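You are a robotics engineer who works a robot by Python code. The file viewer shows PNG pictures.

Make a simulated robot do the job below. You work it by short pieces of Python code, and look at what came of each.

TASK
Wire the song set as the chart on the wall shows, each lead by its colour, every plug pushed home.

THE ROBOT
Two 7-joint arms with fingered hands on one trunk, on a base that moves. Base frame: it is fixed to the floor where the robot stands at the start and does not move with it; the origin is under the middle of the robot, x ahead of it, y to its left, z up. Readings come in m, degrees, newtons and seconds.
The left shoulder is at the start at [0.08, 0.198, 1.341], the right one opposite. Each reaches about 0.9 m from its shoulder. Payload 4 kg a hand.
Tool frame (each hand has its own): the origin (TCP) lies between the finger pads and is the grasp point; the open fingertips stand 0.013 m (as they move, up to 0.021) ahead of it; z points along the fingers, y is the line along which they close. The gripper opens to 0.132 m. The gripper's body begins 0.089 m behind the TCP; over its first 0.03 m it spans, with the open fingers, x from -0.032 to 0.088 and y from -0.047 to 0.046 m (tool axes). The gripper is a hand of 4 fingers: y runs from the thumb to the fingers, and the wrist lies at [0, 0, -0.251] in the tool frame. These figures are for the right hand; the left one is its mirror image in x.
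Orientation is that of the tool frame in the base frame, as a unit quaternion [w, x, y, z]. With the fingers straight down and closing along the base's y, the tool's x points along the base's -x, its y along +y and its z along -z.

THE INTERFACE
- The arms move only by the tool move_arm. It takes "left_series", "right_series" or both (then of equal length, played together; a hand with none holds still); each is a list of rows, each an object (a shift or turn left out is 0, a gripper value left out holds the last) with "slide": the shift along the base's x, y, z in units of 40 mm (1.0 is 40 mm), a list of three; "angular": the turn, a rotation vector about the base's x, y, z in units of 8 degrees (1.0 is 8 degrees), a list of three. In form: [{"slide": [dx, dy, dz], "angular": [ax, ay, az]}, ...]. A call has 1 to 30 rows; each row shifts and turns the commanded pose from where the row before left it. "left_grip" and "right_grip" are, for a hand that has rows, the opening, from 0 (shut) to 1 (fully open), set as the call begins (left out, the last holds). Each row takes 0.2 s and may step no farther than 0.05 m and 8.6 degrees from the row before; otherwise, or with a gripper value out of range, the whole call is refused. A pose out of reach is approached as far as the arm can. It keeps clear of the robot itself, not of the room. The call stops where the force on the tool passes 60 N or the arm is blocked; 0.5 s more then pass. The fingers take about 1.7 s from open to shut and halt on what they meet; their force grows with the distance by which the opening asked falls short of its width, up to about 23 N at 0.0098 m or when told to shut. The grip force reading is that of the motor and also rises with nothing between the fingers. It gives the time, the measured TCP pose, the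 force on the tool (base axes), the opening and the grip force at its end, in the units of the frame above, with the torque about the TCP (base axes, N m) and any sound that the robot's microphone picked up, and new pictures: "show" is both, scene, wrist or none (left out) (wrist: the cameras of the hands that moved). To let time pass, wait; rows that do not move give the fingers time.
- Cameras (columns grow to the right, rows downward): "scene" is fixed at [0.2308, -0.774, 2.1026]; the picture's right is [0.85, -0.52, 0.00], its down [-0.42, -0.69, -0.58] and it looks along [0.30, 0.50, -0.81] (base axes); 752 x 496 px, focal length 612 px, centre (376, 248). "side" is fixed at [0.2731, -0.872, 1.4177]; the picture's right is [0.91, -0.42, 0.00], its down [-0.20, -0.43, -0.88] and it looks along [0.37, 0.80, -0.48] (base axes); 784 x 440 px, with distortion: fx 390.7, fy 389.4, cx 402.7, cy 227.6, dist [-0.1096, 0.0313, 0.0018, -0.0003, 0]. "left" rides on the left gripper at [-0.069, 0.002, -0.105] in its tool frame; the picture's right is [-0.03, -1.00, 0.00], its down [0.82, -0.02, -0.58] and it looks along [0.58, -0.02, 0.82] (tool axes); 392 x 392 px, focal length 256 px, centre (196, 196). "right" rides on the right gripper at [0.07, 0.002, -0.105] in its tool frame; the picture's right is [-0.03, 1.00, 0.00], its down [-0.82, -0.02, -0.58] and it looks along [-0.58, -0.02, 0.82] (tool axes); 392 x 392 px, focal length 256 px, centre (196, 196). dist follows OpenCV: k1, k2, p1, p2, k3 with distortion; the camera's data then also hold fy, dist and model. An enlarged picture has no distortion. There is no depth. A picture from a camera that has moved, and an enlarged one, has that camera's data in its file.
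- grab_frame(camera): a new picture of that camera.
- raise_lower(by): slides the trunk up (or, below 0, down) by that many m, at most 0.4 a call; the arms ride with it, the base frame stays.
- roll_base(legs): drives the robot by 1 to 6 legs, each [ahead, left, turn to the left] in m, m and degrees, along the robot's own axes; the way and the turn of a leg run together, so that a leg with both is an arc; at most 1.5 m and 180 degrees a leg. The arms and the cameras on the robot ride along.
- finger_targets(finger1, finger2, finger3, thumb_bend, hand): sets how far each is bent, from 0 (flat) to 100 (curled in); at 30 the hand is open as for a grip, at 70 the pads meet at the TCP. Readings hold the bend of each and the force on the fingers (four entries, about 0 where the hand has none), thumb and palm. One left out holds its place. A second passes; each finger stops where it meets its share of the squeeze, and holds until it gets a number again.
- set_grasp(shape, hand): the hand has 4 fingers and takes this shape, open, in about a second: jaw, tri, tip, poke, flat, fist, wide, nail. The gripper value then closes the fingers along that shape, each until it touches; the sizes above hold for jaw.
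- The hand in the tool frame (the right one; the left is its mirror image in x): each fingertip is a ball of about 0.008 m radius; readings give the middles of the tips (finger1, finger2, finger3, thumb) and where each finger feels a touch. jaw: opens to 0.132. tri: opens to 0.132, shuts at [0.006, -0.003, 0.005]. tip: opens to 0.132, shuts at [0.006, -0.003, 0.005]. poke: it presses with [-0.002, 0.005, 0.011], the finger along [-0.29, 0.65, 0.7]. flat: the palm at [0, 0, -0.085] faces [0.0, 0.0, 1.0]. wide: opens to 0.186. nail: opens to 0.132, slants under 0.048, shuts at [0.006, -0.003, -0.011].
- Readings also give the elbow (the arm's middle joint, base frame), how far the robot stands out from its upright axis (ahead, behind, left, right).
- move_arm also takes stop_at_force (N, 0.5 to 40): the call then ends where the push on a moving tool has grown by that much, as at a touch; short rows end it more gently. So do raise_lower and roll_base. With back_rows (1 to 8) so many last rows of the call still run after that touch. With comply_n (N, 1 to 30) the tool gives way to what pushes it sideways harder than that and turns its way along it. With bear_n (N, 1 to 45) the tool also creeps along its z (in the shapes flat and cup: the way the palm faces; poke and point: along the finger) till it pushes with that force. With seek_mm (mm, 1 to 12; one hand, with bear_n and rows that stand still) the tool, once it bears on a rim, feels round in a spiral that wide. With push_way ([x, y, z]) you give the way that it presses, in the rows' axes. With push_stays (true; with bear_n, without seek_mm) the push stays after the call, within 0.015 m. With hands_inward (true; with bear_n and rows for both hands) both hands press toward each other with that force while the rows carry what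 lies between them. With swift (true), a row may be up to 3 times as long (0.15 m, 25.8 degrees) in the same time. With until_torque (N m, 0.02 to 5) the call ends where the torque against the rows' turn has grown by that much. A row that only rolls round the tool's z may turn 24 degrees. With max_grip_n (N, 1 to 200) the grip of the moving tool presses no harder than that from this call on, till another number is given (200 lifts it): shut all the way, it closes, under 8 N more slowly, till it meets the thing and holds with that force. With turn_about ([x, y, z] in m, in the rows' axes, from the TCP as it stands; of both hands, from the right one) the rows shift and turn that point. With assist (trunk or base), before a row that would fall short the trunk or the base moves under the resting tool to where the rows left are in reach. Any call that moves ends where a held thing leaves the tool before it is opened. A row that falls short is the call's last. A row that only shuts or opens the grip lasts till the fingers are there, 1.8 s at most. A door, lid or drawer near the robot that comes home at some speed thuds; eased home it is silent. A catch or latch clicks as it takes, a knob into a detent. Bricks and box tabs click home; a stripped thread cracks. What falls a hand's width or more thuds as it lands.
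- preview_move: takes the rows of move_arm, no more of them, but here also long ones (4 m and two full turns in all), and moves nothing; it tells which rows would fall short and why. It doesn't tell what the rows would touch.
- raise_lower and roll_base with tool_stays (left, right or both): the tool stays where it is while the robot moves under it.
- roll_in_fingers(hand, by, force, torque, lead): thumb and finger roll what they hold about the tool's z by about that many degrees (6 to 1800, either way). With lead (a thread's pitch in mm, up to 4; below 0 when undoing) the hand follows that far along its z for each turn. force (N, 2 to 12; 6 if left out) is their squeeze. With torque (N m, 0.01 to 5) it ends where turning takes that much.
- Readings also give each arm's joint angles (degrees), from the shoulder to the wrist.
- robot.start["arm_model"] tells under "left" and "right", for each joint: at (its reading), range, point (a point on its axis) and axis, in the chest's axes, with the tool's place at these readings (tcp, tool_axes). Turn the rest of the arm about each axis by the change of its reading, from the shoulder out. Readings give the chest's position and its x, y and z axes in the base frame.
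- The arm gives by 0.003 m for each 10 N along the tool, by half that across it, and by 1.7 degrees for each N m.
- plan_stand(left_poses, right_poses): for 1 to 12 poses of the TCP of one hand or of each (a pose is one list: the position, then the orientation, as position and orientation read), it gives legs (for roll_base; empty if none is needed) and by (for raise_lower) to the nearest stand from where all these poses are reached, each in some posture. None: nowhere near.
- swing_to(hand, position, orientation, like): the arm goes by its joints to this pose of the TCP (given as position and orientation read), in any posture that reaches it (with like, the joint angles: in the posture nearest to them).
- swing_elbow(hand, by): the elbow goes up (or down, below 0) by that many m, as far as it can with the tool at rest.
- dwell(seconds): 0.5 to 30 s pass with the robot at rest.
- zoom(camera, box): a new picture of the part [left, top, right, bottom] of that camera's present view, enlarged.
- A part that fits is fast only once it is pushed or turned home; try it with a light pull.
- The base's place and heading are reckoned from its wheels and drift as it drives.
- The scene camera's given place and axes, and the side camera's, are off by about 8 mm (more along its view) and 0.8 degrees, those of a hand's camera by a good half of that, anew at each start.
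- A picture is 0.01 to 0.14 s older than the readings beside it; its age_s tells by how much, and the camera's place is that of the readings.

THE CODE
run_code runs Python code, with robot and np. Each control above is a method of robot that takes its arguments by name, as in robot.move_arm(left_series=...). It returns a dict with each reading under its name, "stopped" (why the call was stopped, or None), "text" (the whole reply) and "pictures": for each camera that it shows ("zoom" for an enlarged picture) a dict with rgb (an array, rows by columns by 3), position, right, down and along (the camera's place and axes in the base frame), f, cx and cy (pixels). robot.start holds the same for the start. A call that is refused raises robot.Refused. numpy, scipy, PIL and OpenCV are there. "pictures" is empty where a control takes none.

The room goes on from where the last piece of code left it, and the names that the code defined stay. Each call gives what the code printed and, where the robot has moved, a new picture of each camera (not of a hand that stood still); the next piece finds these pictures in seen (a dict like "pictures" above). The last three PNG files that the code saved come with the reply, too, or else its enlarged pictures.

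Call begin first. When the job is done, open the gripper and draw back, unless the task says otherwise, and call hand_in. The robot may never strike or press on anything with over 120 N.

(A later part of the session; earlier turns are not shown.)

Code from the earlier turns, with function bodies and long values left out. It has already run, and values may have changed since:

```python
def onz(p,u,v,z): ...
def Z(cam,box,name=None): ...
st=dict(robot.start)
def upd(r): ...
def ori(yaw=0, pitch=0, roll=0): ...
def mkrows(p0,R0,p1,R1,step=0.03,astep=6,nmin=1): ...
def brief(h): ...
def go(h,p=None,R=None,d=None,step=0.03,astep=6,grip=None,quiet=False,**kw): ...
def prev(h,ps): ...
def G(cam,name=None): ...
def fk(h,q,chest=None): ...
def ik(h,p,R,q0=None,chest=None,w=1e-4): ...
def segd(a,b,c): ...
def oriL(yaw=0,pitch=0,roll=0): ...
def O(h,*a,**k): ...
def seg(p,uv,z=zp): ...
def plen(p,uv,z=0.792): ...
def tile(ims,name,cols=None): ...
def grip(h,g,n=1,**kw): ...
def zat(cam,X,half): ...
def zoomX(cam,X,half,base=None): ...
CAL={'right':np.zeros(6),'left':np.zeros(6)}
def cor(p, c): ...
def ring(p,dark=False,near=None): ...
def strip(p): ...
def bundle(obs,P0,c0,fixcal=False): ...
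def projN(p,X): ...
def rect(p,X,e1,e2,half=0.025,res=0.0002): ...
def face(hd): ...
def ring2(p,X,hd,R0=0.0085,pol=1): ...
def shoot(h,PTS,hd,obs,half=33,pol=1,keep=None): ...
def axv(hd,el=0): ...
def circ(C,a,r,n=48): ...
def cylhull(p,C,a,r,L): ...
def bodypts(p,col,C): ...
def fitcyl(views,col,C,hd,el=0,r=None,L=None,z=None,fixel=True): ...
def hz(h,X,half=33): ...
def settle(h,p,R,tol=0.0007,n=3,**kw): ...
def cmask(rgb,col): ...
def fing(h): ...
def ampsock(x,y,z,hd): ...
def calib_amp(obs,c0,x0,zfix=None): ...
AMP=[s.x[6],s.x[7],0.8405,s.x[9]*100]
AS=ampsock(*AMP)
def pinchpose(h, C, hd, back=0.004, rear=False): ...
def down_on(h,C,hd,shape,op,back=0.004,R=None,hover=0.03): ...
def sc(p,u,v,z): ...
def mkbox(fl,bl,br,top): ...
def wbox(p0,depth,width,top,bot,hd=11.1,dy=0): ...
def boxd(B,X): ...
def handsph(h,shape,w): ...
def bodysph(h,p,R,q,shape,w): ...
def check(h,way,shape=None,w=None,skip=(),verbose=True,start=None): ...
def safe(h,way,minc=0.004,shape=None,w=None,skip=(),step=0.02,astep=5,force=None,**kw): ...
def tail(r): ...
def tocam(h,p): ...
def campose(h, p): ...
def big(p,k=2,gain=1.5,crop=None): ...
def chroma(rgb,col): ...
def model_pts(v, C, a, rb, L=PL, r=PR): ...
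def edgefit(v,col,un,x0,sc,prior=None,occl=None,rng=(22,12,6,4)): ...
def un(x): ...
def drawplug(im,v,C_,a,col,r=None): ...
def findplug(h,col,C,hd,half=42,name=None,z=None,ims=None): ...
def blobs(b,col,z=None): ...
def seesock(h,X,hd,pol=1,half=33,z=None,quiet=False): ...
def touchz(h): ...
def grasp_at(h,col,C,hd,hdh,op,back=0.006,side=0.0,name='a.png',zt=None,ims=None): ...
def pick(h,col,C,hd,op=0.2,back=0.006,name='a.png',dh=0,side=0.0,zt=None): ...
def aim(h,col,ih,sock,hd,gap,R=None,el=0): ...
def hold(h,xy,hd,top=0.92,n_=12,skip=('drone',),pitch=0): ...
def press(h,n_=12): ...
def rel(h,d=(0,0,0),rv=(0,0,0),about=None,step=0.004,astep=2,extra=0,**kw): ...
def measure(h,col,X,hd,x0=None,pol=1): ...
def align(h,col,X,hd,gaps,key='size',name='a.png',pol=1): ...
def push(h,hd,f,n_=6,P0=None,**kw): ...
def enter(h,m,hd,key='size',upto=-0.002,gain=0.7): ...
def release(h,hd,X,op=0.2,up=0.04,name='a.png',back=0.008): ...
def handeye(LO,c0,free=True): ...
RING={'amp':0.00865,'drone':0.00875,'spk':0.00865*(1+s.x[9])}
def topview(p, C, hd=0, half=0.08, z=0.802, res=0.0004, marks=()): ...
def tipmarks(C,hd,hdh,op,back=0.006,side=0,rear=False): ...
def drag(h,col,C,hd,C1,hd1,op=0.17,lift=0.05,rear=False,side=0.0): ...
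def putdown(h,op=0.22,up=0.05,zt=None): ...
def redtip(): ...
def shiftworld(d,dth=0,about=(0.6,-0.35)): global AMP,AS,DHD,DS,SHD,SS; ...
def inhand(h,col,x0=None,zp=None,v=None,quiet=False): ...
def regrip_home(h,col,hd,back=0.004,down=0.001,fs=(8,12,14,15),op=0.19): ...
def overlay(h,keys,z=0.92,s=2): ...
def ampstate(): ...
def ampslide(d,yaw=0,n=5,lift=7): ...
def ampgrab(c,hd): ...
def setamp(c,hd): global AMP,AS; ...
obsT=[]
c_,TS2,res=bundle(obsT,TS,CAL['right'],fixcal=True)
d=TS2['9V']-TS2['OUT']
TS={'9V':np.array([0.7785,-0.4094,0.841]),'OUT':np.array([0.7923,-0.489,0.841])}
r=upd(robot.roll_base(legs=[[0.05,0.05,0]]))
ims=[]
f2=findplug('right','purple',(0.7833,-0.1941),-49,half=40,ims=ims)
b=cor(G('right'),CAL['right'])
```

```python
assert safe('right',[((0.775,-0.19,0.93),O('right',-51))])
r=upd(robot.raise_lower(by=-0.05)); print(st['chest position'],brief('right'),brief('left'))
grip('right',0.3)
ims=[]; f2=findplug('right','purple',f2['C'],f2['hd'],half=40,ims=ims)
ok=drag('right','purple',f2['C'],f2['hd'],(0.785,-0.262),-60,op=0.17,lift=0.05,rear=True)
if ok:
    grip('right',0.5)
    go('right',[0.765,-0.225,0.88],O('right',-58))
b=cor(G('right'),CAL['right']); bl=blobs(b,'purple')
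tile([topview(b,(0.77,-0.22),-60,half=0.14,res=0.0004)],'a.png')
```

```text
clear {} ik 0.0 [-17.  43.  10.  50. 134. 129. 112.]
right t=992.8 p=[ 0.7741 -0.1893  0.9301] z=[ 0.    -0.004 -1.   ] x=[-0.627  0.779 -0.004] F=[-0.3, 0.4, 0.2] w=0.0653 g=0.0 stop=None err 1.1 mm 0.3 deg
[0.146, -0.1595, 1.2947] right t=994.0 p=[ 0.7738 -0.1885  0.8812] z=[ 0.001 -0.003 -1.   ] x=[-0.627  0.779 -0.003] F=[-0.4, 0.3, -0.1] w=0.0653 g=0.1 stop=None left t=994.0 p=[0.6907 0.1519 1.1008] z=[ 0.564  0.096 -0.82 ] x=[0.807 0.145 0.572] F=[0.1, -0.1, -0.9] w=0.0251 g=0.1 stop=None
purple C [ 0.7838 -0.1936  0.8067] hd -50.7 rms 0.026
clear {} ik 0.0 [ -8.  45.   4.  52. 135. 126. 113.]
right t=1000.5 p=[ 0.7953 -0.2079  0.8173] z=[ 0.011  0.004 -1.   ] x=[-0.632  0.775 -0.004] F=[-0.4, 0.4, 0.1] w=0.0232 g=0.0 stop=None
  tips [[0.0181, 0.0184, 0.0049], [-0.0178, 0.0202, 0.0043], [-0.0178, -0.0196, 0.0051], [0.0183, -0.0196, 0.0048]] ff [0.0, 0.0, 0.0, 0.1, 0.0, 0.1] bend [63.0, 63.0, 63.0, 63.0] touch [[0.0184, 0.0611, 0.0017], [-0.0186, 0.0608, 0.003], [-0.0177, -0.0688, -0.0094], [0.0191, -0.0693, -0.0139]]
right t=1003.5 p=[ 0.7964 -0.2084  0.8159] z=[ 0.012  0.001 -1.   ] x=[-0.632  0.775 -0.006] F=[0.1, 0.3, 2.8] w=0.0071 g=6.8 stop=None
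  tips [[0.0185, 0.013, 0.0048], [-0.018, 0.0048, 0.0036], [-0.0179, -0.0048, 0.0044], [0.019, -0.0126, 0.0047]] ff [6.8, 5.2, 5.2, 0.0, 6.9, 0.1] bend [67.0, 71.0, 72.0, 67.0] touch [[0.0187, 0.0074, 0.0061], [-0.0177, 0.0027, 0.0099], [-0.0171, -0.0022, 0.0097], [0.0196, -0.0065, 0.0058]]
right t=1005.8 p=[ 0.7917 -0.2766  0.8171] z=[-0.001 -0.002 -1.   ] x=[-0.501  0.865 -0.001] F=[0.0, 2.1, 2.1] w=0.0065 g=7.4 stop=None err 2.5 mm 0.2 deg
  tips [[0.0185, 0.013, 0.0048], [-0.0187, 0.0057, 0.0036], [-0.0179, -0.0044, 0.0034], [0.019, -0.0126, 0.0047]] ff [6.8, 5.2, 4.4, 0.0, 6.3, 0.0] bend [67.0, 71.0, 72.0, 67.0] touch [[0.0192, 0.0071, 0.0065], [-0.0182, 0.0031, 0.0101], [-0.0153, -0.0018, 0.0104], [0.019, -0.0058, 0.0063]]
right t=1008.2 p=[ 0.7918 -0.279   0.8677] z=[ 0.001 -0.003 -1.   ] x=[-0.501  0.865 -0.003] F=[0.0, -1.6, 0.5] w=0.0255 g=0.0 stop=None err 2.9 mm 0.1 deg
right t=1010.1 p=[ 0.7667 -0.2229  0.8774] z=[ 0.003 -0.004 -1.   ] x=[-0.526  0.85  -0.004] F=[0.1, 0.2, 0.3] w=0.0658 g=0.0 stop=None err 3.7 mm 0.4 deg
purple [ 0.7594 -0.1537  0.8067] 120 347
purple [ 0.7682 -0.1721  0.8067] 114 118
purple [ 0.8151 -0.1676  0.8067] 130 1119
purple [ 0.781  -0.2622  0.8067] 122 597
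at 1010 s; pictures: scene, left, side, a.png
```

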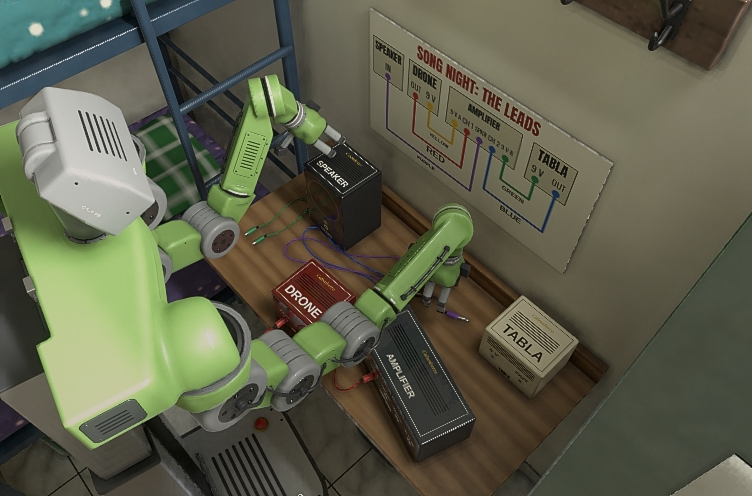

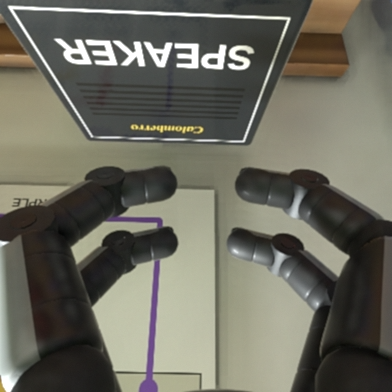

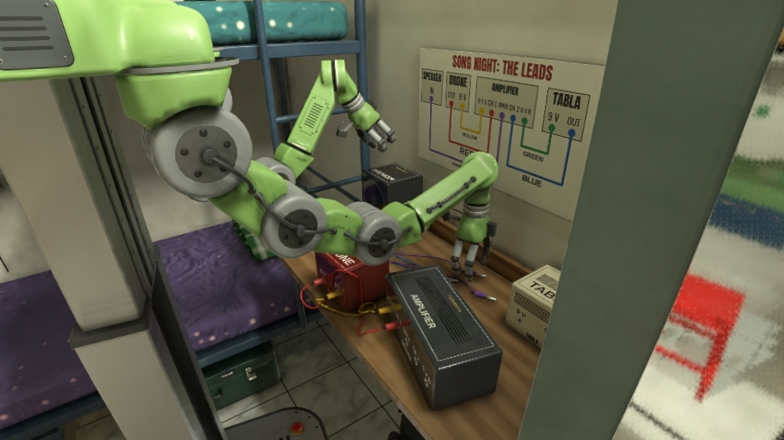

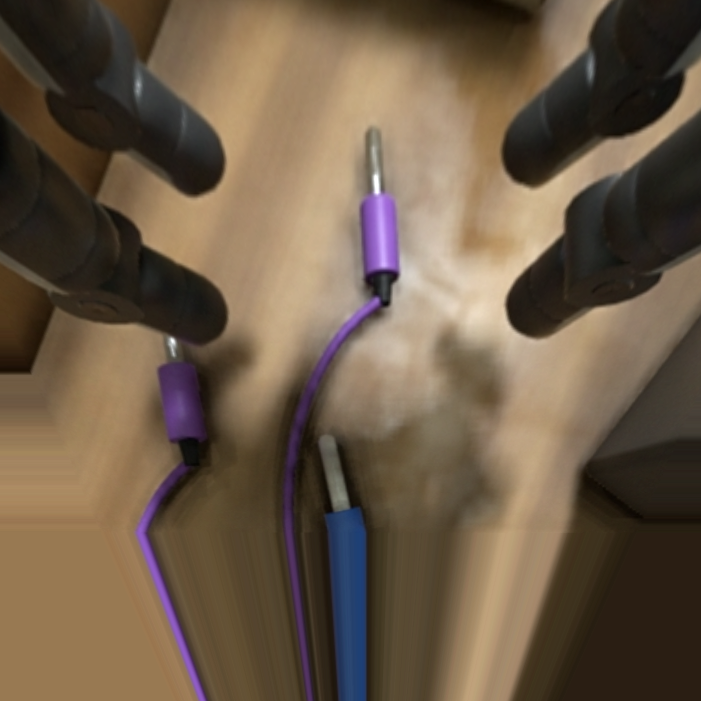

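```python
go('right',[0.765,-0.24,0.90],O('right',-60),quiet=True)
upd(robot.set_grasp(shape='nail',hand='right')); grip('right',0.7)
go('right',[0.765,-0.24,0.86],O('right',-60),quiet=True,stop_at_force=4)
ims=[]; f2=findplug('right','purple',(0.781,-0.262),-57,half=45,ims=ims)
b=cor(G('right'),CAL['right'])
tile([topview(b,f2['C'],f2['hd'],half=0.07,res=0.0003,marks=tipmarks(f2['C'],f2['hd'],f2['hd']+dh,op,back=0.005)) for dh,op in[(0,0.33),(-10,0.26),(-15,0.24)]],'a.png')
```

```text
purple C [ 0.7796 -0.2593  0.8067] hd -56.3 rms 0.077
at 1015 s; pictures: scene, right, side, a.png
```

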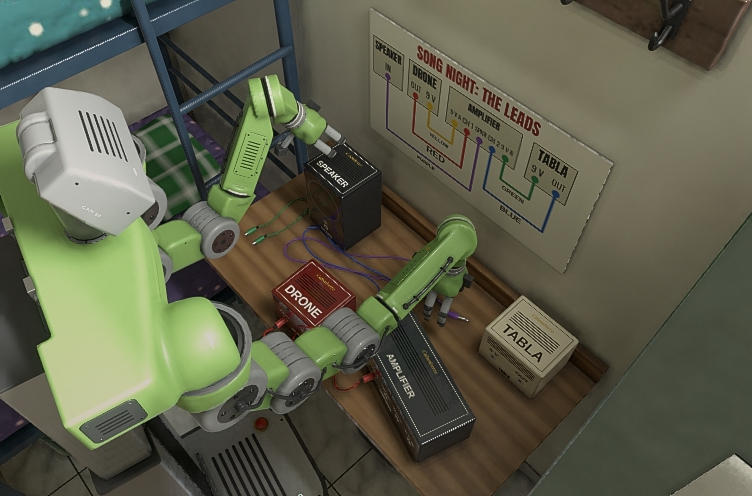

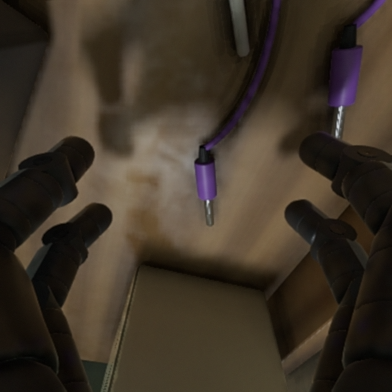

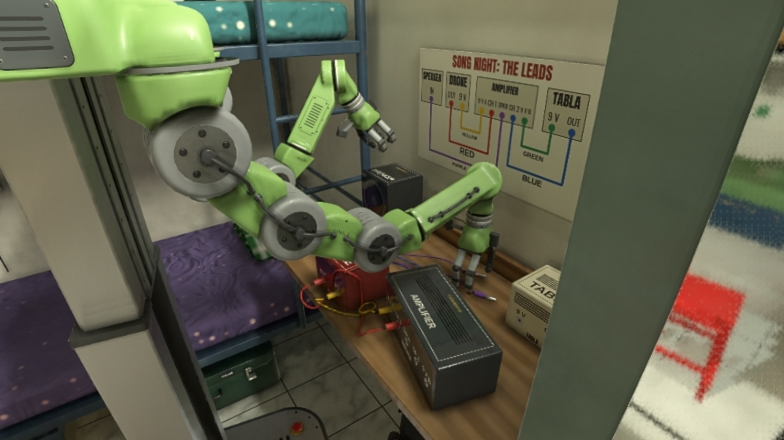

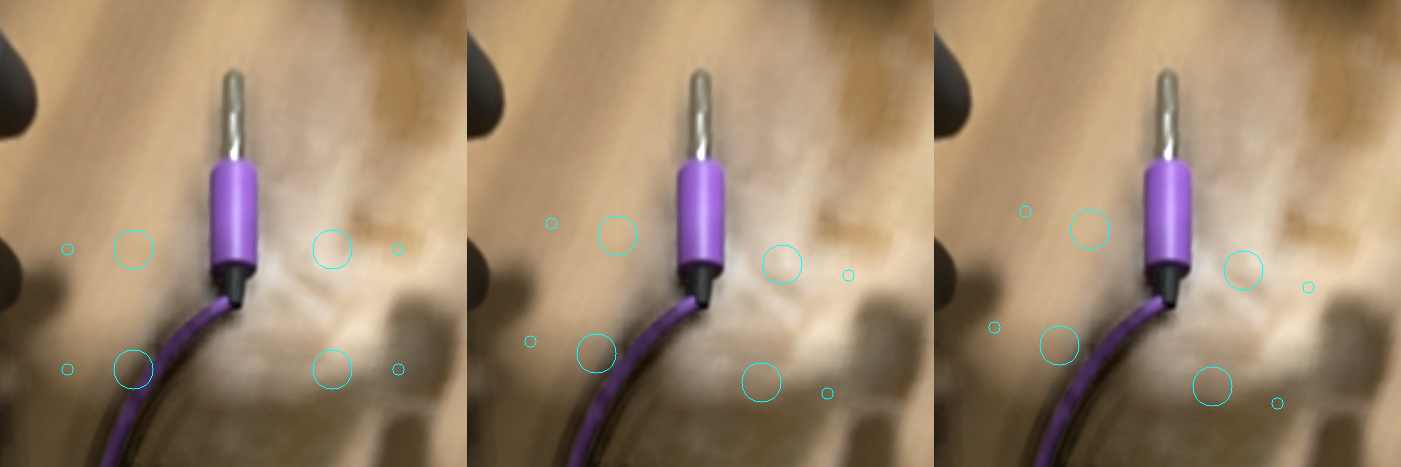

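```python
ih=pick('right','purple',f2['C'],f2['hd'],op=0.25,back=0.005,dh=-15)
```

```text
clear {'amp': (0.024, 'hand', 1, 1.0)} ik 0.0 [-12.  42.   1.  49. 143. 113. 136.]
purple C [ 0.7792 -0.2605  0.8067] hd -56.1 rms 0.079
right t=1021.5 p=[ 0.7705 -0.24    0.7969] z=[ 0.003  0.    -1.   ] x=[-0.322  0.947 -0.   ] F=[0.2, -0.7, 3.1] w=0.0329 g=0.2 stop=None
  tips [[0.0181, 0.0242, -0.0114], [-0.0181, 0.0237, -0.011], [-0.0184, -0.0256, -0.0108], [0.0183, -0.0245, -0.0108]] ff [0.6, 0.7, 1.8, 0.0, 0.3, 0.0] bend [65.0, 65.0, 65.0, 49.0] touch [[0.0184, 0.0188, -0.0027], [-0.0183, 0.0208, -0.0033], [-0.0182, -0.02, -0.003], [0.0191, -0.0254, -0.0025]]
  tips [[0.0183, 0.006, -0.0111], [-0.0187, 0.0131, -0.0118], [-0.0172, -0.015, -0.0117], [0.0196, -0.0084, -0.0112]] ff [2.0, 2.8, 3.4, 0.0, 0.3, 0.0] bend [76.0, 72.0, 72.0, 60.0] touch [[0.0177, 0.0055, -0.0038], [-0.0213, 0.0083, -0.0116], [-0.0161, -0.0094, -0.0106], None]
in hand y,s,z mm [ -1.2   6.4 -11. ] touch z -10.5 yaw/pitch [21.7  0.6] rb 3.9 dr -0.03 med 0.028 [21, 19, 14]
right t=1026.8 p=[ 0.7714 -0.2382  0.8161] z=[ 0.001  0.002 -1.   ] x=[-0.32   0.948  0.001] F=[1.0, 0.2, -0.1] w=0.0038 g=13.7 stop=None
  tips [[0.0183, 0.0043, -0.0118], [-0.0179, 0.0109, -0.013], [-0.0185, -0.0127, -0.0134], [0.0186, -0.008, -0.0133]] ff [0.1, 9.7, 10.4, 0.0, 0.1, 0.0] bend [77.0, 74.0, 73.0, 87.0] touch [None, [-0.0192, 0.0074, -0.0113], [-0.0166, -0.0073, -0.0122], None]
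in hand y,s,z mm [ -0.4   8.  -11.2] touch z -11.2 yaw/pitch [13.3 -2.7] rb 3.9 dr -0.21 med 0.039 [21, 14, 14]
at 1027 s; pictures: scene, right, side, a.png
```

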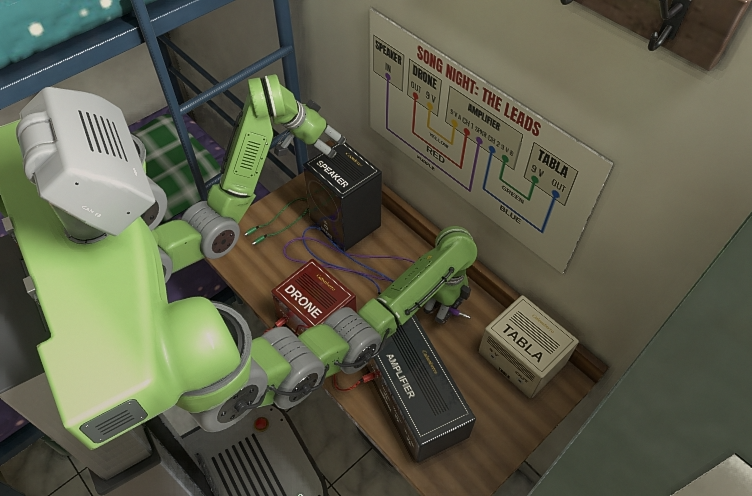

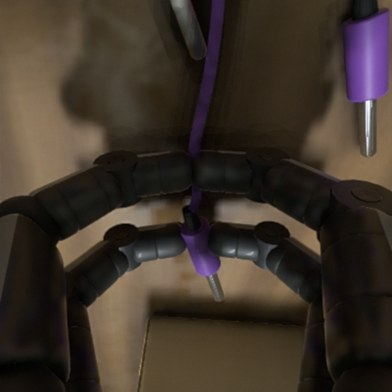

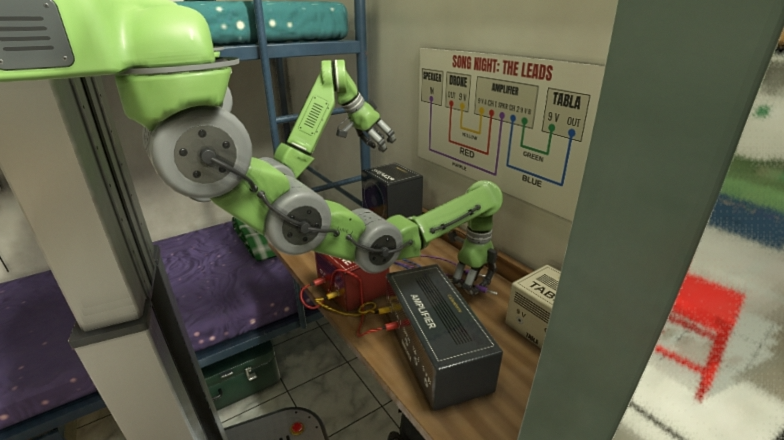

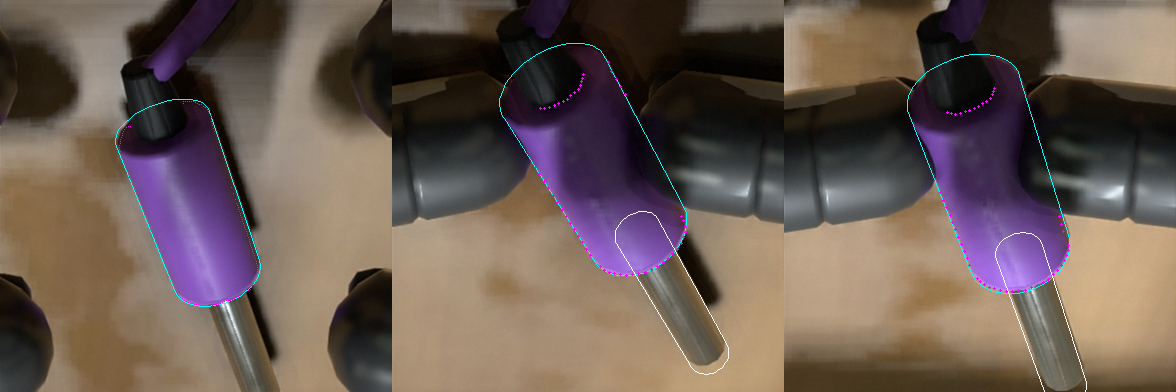

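```python
assert safe('right',[((0.755,-0.27,0.88),O('right',-71)),((0.72,-0.30,0.96),O('right',-71)),((0.66,-0.40,0.97),O('right',-65))],minc=0.003,step=0.015)
i=inhand('right','purple'); fing('right')
a=Z('scene',[250,190,490,350]); tile([big(a,1),i['im']],'a.png')
```

```text
clear {'amp': (0.02, 'hand', 0, 1.0)} ik 0.0 [  6.  -7.  79.  45. 107. 163.  76.]
right t=1032.3 p=[ 0.6597 -0.4003  0.97  ] z=[ 0.004  0.002 -1.   ] x=[-0.419  0.908  0.   ] F=[0.4, -0.8, -0.6] w=0.0026 g=14.0 stop=None err 0.4 mm 0.4 deg
in hand y,s,z mm [ -0.3   8.2 -10.3] touch z -10.5 yaw/pitch [11.4 -2.6] rb 3.9 dr -0.02 med 0.023 [21, 13, 13]
  tips [[0.0182, 0.0023, -0.0115], [-0.0185, 0.0107, -0.0118], [-0.0191, -0.0118, -0.012], [0.0188, -0.0073, -0.0132]] ff [0.0, 10.7, 11.2, 0.1, 0.0, 0.0] bend [77.0, 74.0, 73.0, 87.0] touch [None, [-0.0199, 0.0068, -0.0112], [-0.0172, -0.0074, -0.011], None]
at 1032 s; pictures: scene, right, side, a.png
```

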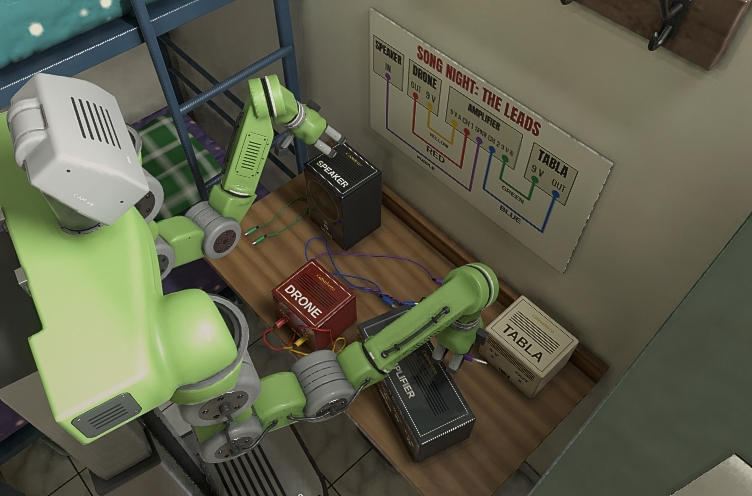

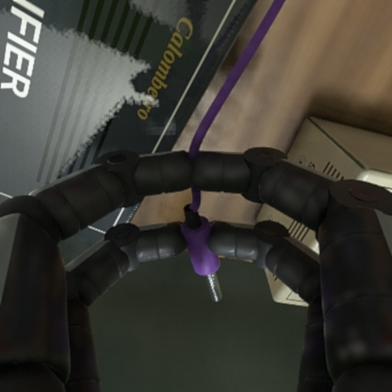

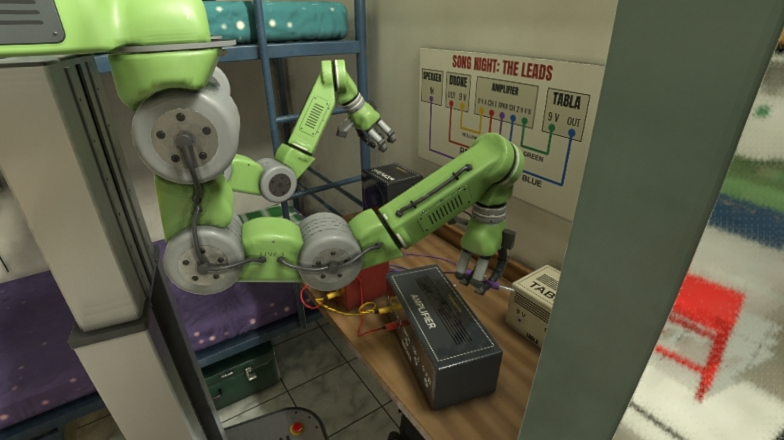

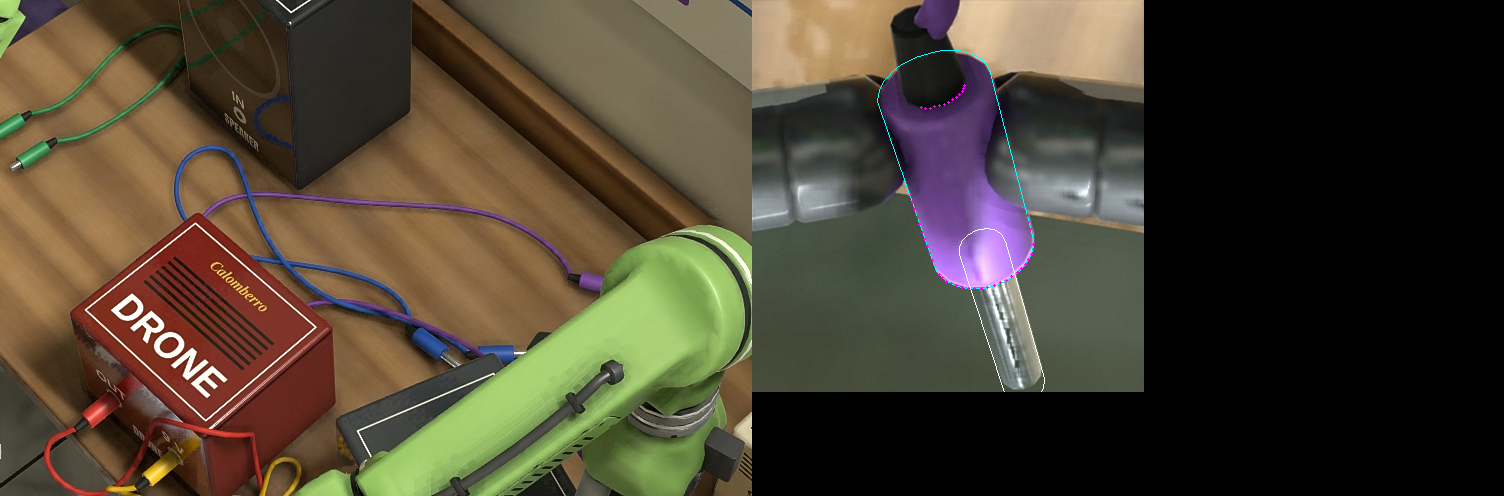

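```python
a=Z('scene',[310,235,440,321]); b=Z('side',[360,220,500,300]); tile([big(a,1),big(b,1)],'a.png')
l=G('left')
```

```text
at 1032 s; pictures: a.png
```

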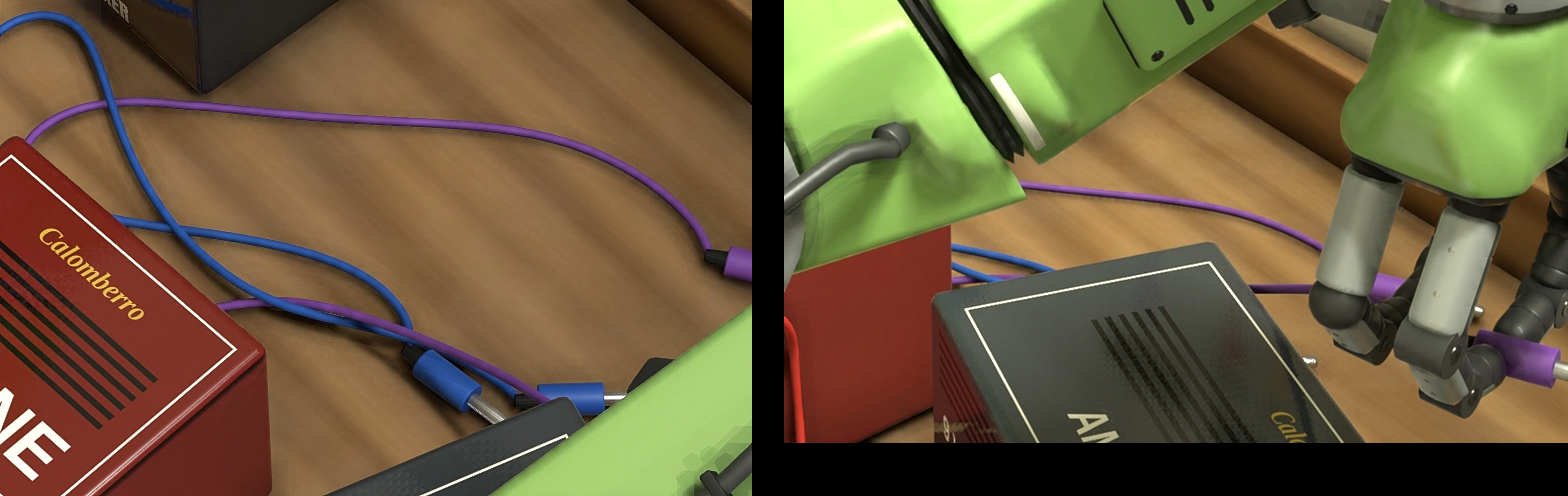

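```python
r=upd(robot.roll_base(legs=[[-0.10,-0.08,0]])); print(r['stopped'],st['robot x, y, heading'],brief('right'))
a=Z('scene',[290,215,470,334])
r=upd(robot.roll_base(legs=[[-0.10,-0.03,0]])); print(r['stopped'],st['robot x, y, heading'],brief('right'))
b=Z('scene',[290,215,470,334]); tile([big(a,1),big(b,1)],'a.png'); fing('right')
```

```text
None [0.0448, -0.2415, 0.2] right t=1035.8 p=[ 0.559  -0.4822  0.9724] z=[ 0.006  0.006 -1.   ] x=[-0.417  0.909  0.003] F=[-0.1, 0.2, -0.2] w=0.0026 g=13.7 stop=None
None [-0.0543, -0.2658, 0.1] right t=1037.7 p=[ 0.4604 -0.5108  0.9725] z=[ 0.002  0.003 -1.   ] x=[-0.416  0.909  0.002] F=[0.5, 0.3, 0.7] w=0.0026 g=13.6 stop=None
  tips [[0.0182, 0.0023, -0.0115], [-0.0185, 0.0107, -0.0118], [-0.0191, -0.0118, -0.012], [0.0188, -0.0073, -0.0132]] ff [0.1, 10.8, 11.0, 0.0, 0.0, 0.0] bend [77.0, 74.0, 73.0, 87.0] touch [None, [-0.02, 0.0076, -0.0109], [-0.0166, -0.0068, -0.0112], None]
at 1038 s; pictures: scene, right, left, side, a.png
```

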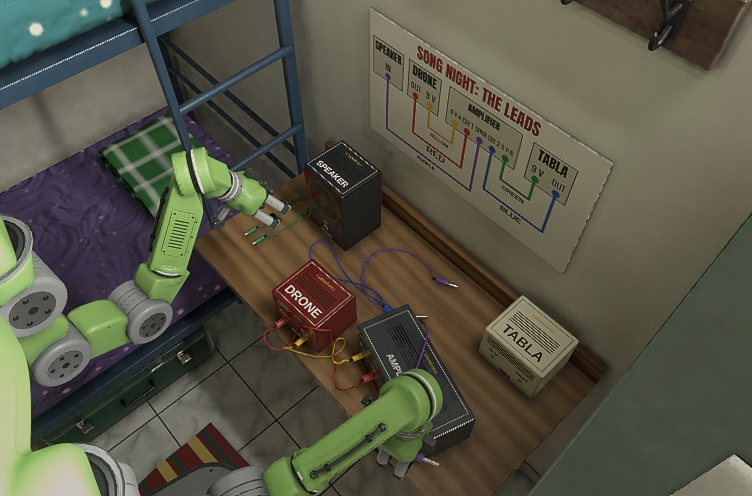

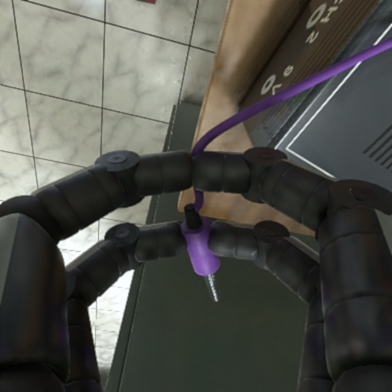

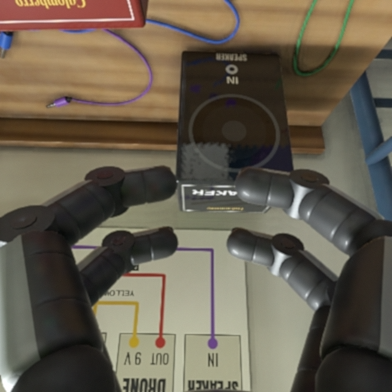

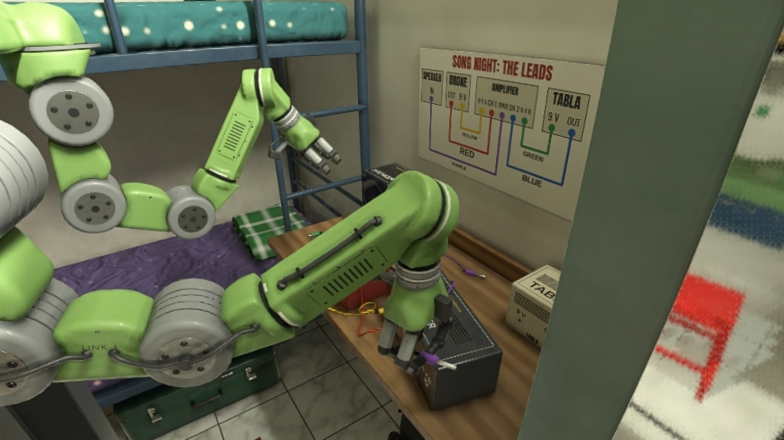

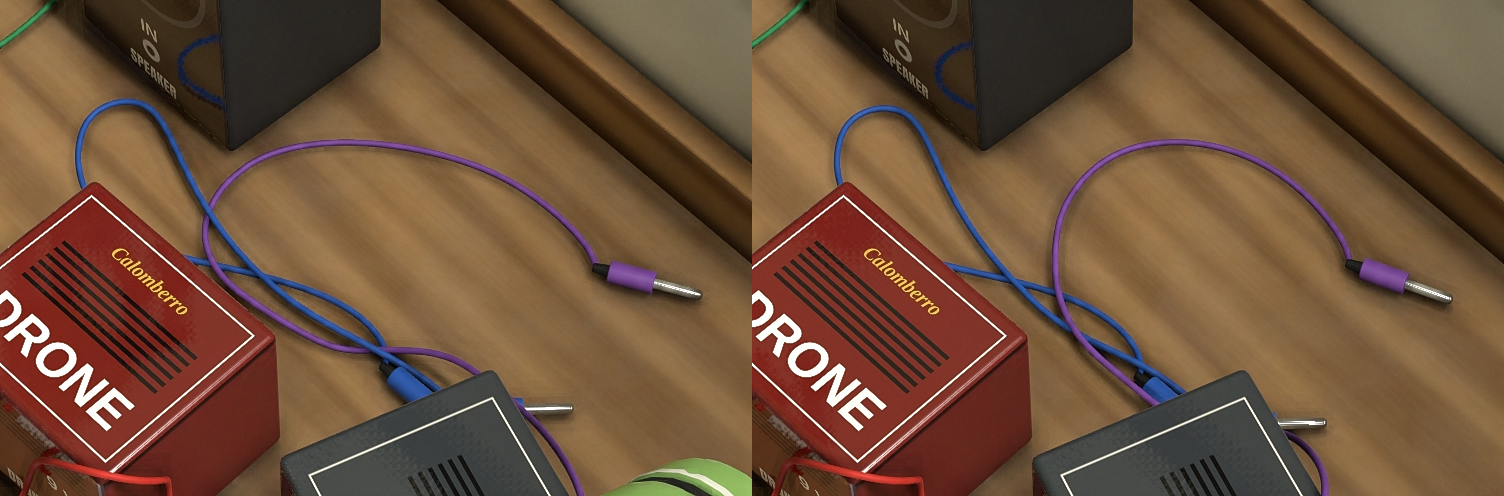

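```python
assert safe('left',[((0.55,-0.03,1.08),oriL(0,15)),((0.63,-0.11,1.04),oriL(-15,5))])
grip('left',0.9)
b=cor(G('left'),CAL['left']); z=hz('left',np.array([0.70,-0.15,0.81]),80)
tile([topview(b,(0.72,-0.14),0,half=0.16,res=0.0005),big(z,1,1.5)],'a.png')
```

```text
clear {} ik 0.0 [ -3.  47.  29.  39. 126. 142.  23.]
left t=1042.2 p=[ 0.6303 -0.1108  1.0392] z=[ 0.089 -0.024 -0.996] x=[ 0.96  -0.263  0.093] F=[0.4, -0.1, -0.4] w=0.0253 g=0.0 stop=None err 1.2 mm 0.4 deg
at 1044 s; pictures: scene, left, side, a.png
```

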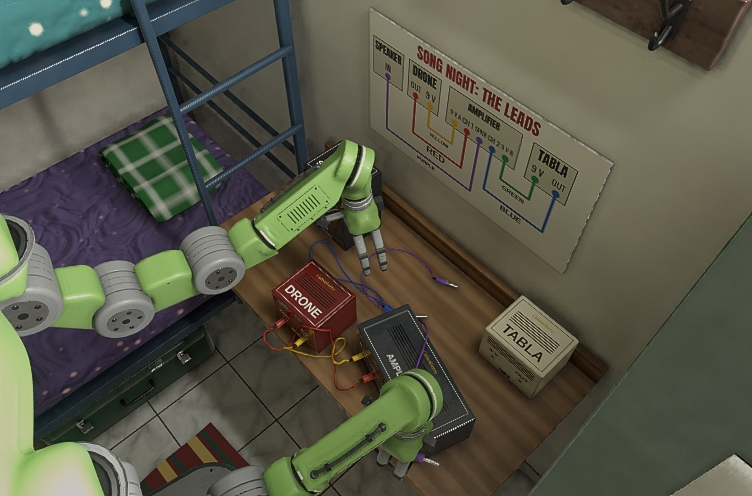

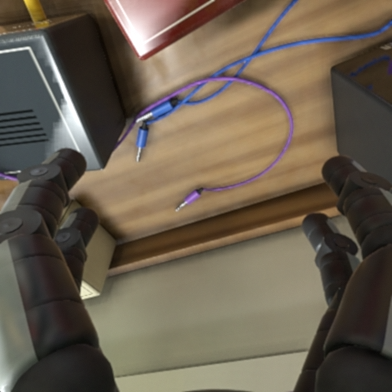

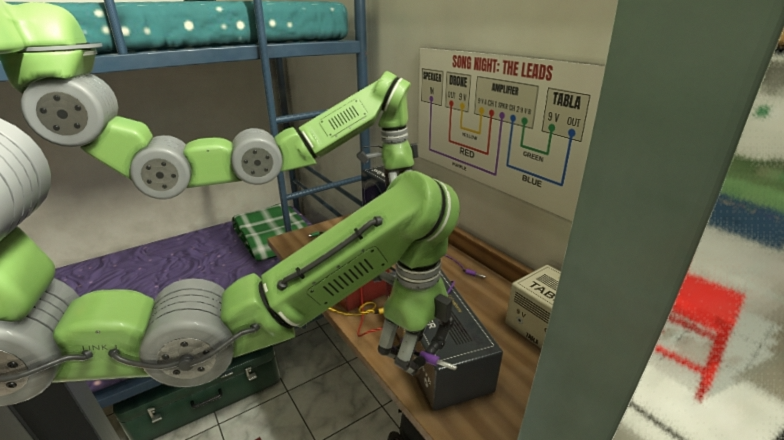

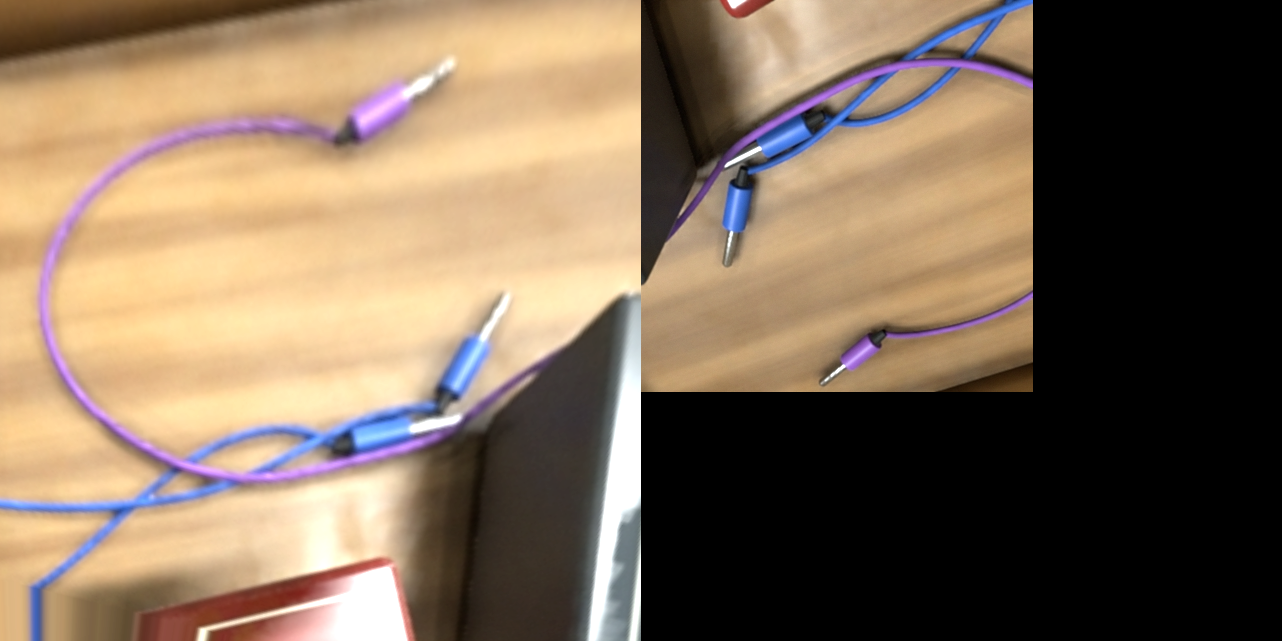

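```python
grip('left',0.2)
assert safe('left',[((0.55,0.02,1.10),oriL(0,20)),((0.50,0.06,1.12),oriL(10,35))])
r=upd(robot.raise_lower(by=0.04)); print(st['chest position'])
ih=inhand('right','purple')
pt,Rt=aim('right','purple',ih,AS['SPKR'],AMP[3],0.03,R=O('right',AMP[3]))
print(pt)
assert safe('right',[((0.39,-0.40,1.0),O('right',-45)),((0.38,-0.30,0.98),O('right',-25)),(pt+[-0.02,0,0.08],Rt)],step=0.015)
ih=inhand('right','purple'); a=Z('scene',[290,270,500,440]); tile([big(a,1),ih['im']],'a.png')
```

```text
clear {} ik 0.0 [ 18.  -3.  61.  90. 125. 147.  26.]
left t=1050.3 p=[0.5001 0.0611 1.1209] z=[ 0.567  0.1   -0.817] x=[0.806 0.138 0.576] F=[-0.7, 1.4, 0.2] w=0.0257 g=0.0 stop=None err 1.4 mm 0.3 deg
[-0.0502, -0.2691, 1.3553]
in hand y,s,z mm [ -0.1   7.7 -10.7] touch z -10.7 yaw/pitch [10.8 -2. ] rb 3.8 dr 0.06 med 0.019 [21, 12, 13]
[ 0.4242 -0.3441  0.8304]
clear {} ik 0.0 [-18. -13.  57.  65. 124. 144.  69.]
right t=1057.9 p=[ 0.4051 -0.3438  0.9098] z=[-0.033 -0.003 -0.999] x=[-0.953  0.301  0.03 ] F=[0.0, 1.9, -1.3] w=0.0026 g=13.6 stop=None err 1.1 mm 0.4 deg
in hand y,s,z mm [ -0.1   8.  -10.4] touch z -10.5 yaw/pitch [ 9.8 -2.3] rb 3.7 dr 0.05 med 0.024 [21, 14, 14]
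at 1058 s; pictures: scene, right, left, side, a.png
```

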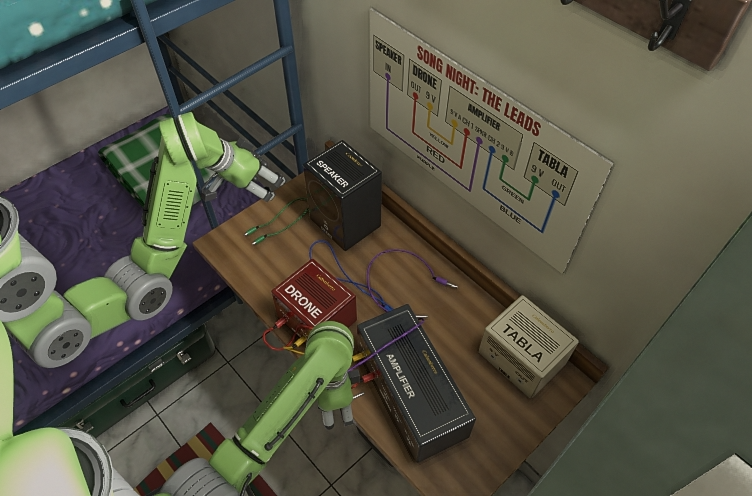

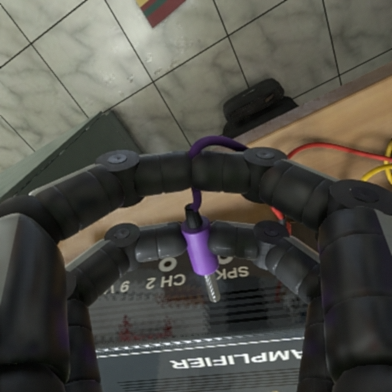

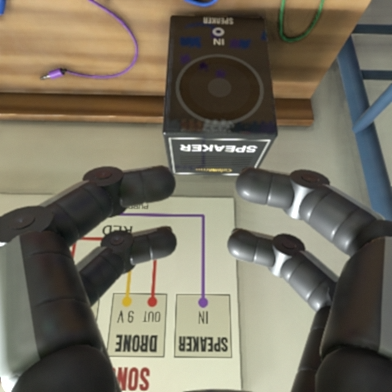

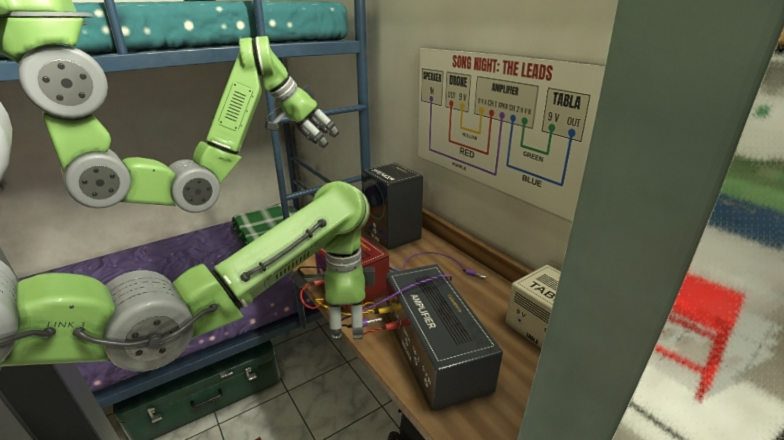

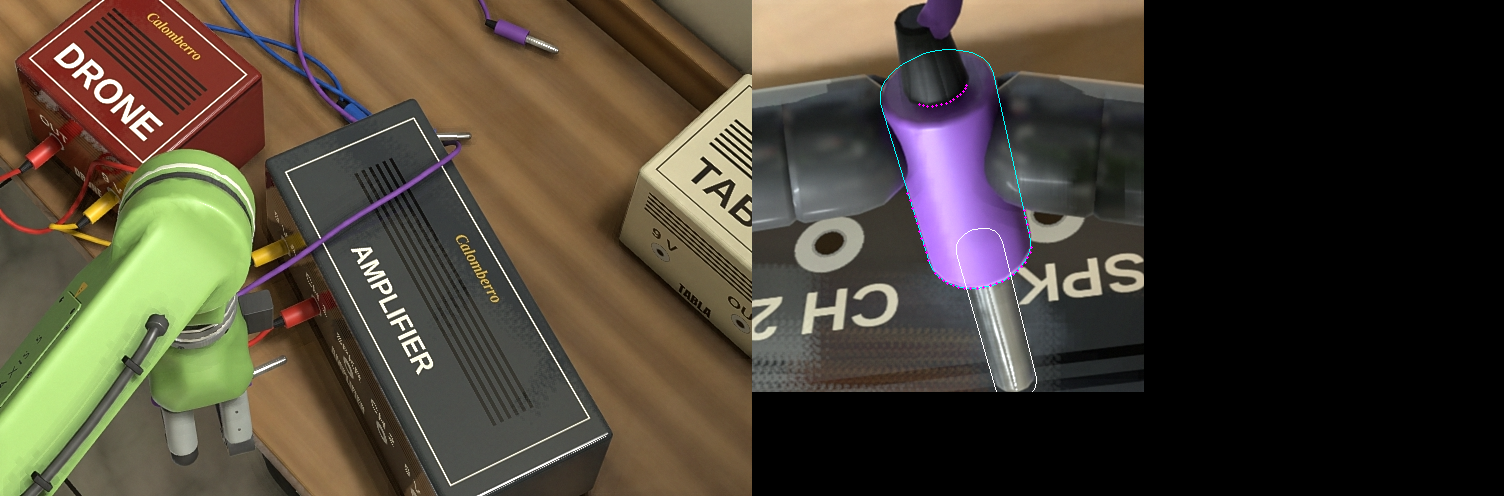

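```python
R0=RING['amp']
s2=seesock('right',AS['CH2'],AMP[3])
pt,Rt=aim('right','purple',ih,AS['SPKR'],AMP[3],0.035,R=O('right',AMP[3]))
assert safe('right',[(pt+[0,0,0.02],Rt),(pt,Rt)],step=0.01,force=4)
m=measure('right','purple',AS['SPKR'],AMP[3]); print(m['S'])
tile([m['ih']['im'],big(m['ss']['pic'],1,1.5),big(s2['pic'],1,1.5)],'a.png')
```

```text
ring score 0.92 rms 0.025 on face [ 0.5162 -0.4157  0.8397] on z [ 0.5155 -0.4153  0.8405] by size [ 0.5104 -0.4126  0.8456]
clear {'table': (0.034, 'hand', 1, 1.0)} ik 0.0 [-17. -10.  54.  50. 141. 118.  84.]
right t=1062.0 p=[ 0.4191 -0.3446  0.8317] z=[-0.04   0.006 -0.999] x=[-0.958  0.283  0.04 ] F=[-0.7, -0.5, 0.0] w=0.0026 g=13.3 stop=None err 1.3 mm 0.1 deg
in hand y,s,z mm [-0.2  8.4 -9.9] touch z -10.1 yaw/pitch [ 9.4 -3.8] rb 3.7 dr -0.18 med 0.034 [21, 13, 14]
ok True gap,left,up mm: size [30.3  2.2  1.7] z [33.5  1.9 -0.1] | yaw err 0.3 elev 1.5 sock [ 0.5208 -0.359   0.8423]
{'size': array([ 0.5208, -0.359 ,  0.8423]), 'z': array([ 0.524 , -0.3597,  0.8405]), 'face': array([ 0.5229, -0.3595,  0.8411])}
at 1062 s; pictures: scene, right, side, a.png
```

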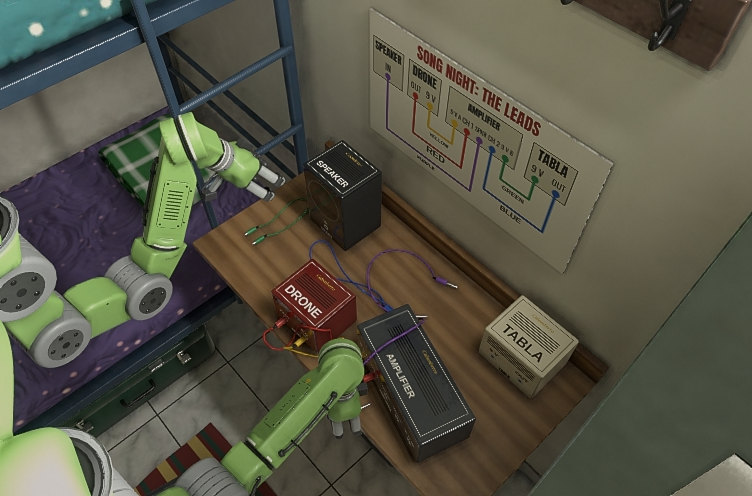

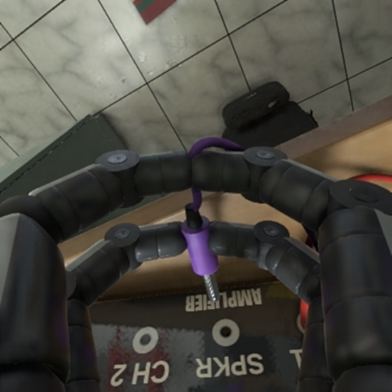

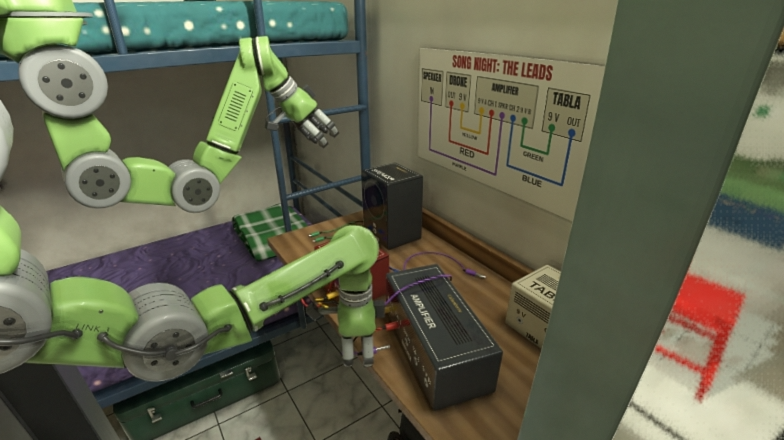

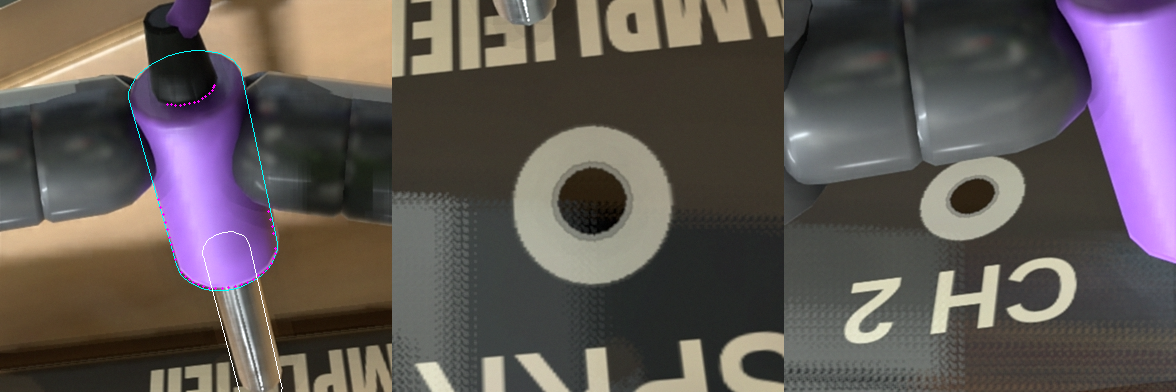

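```python
sa=seesock('right',AS['CH2'],AMP[3]); sb=seesock('right',AS['SPKR'],AMP[3]); d=sb['z']-sa['z']; hd=np.degrees(np.arctan2(d[1],d[0]))-90; print(np.linalg.norm(d),hd)
hd=float((hd+AMP[3])/2) if abs(hd-AMP[3])<3 else AMP[3]; print(hd)
m=align('right','purple',sb['z'],hd,[0.016,0.011],key='z')
print(m['S'])
```

```text
ring score 0.91 rms 0.021 on face [ 0.5164 -0.414   0.8412] on z [ 0.5176 -0.4147  0.8405] by size [ 0.5137 -0.4124  0.8428]
ring score 0.92 rms 0.016 on face [ 0.5229 -0.3595  0.8411] on z [ 0.524  -0.3597  0.8405] by size [ 0.5208 -0.359   0.8423]
0.055336956652557584 -6.594198738137052
-6.6970993690685265
in hand y,s,z mm [-0.2  8.4 -9.9] touch z -10.1 yaw/pitch [ 9.4 -3.9] rb 3.7 dr -0.19 med 0.037 [21, 13, 14]
ok True gap,left,up mm: size [30.3  2.1  1.7] z [33.5  1.8 -0.1] | yaw err 0.4 elev 1.6 sock [ 0.5208 -0.359   0.8423]
in hand y,s,z mm [ -0.2   8.2 -10.1] touch z -10.1 yaw/pitch [ 9.3 -3.8] rb 3.7 dr -0.16 med 0.044 [21, 13, 14]
ok True gap,left,up mm: size [14.6 -0.2  1.6] z [17.3 -0.5 -0.2] | yaw err 0.1 elev 0.1 sock [ 0.5196 -0.3575  0.8423]
in hand y,s,z mm [ -0.2   8.1 -10.2] touch z -10.1 yaw/pitch [ 9.  -3.5] rb 3.6 dr -0.15 med 0.03 [21, 13, 14]
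ok True gap,left,up mm: size [8.2 0.3 2.1] z [10.5  0.1  0.6] | yaw err 0.3 elev -0.5 sock [ 0.5206 -0.3575  0.8421]
{'size': array([ 0.5206, -0.3575,  0.8421]), 'z': array([ 0.5228, -0.358 ,  0.8405]), 'face': array([ 0.5223, -0.3579,  0.8409])}
at 1064 s; pictures: scene, right, side, a.png
```

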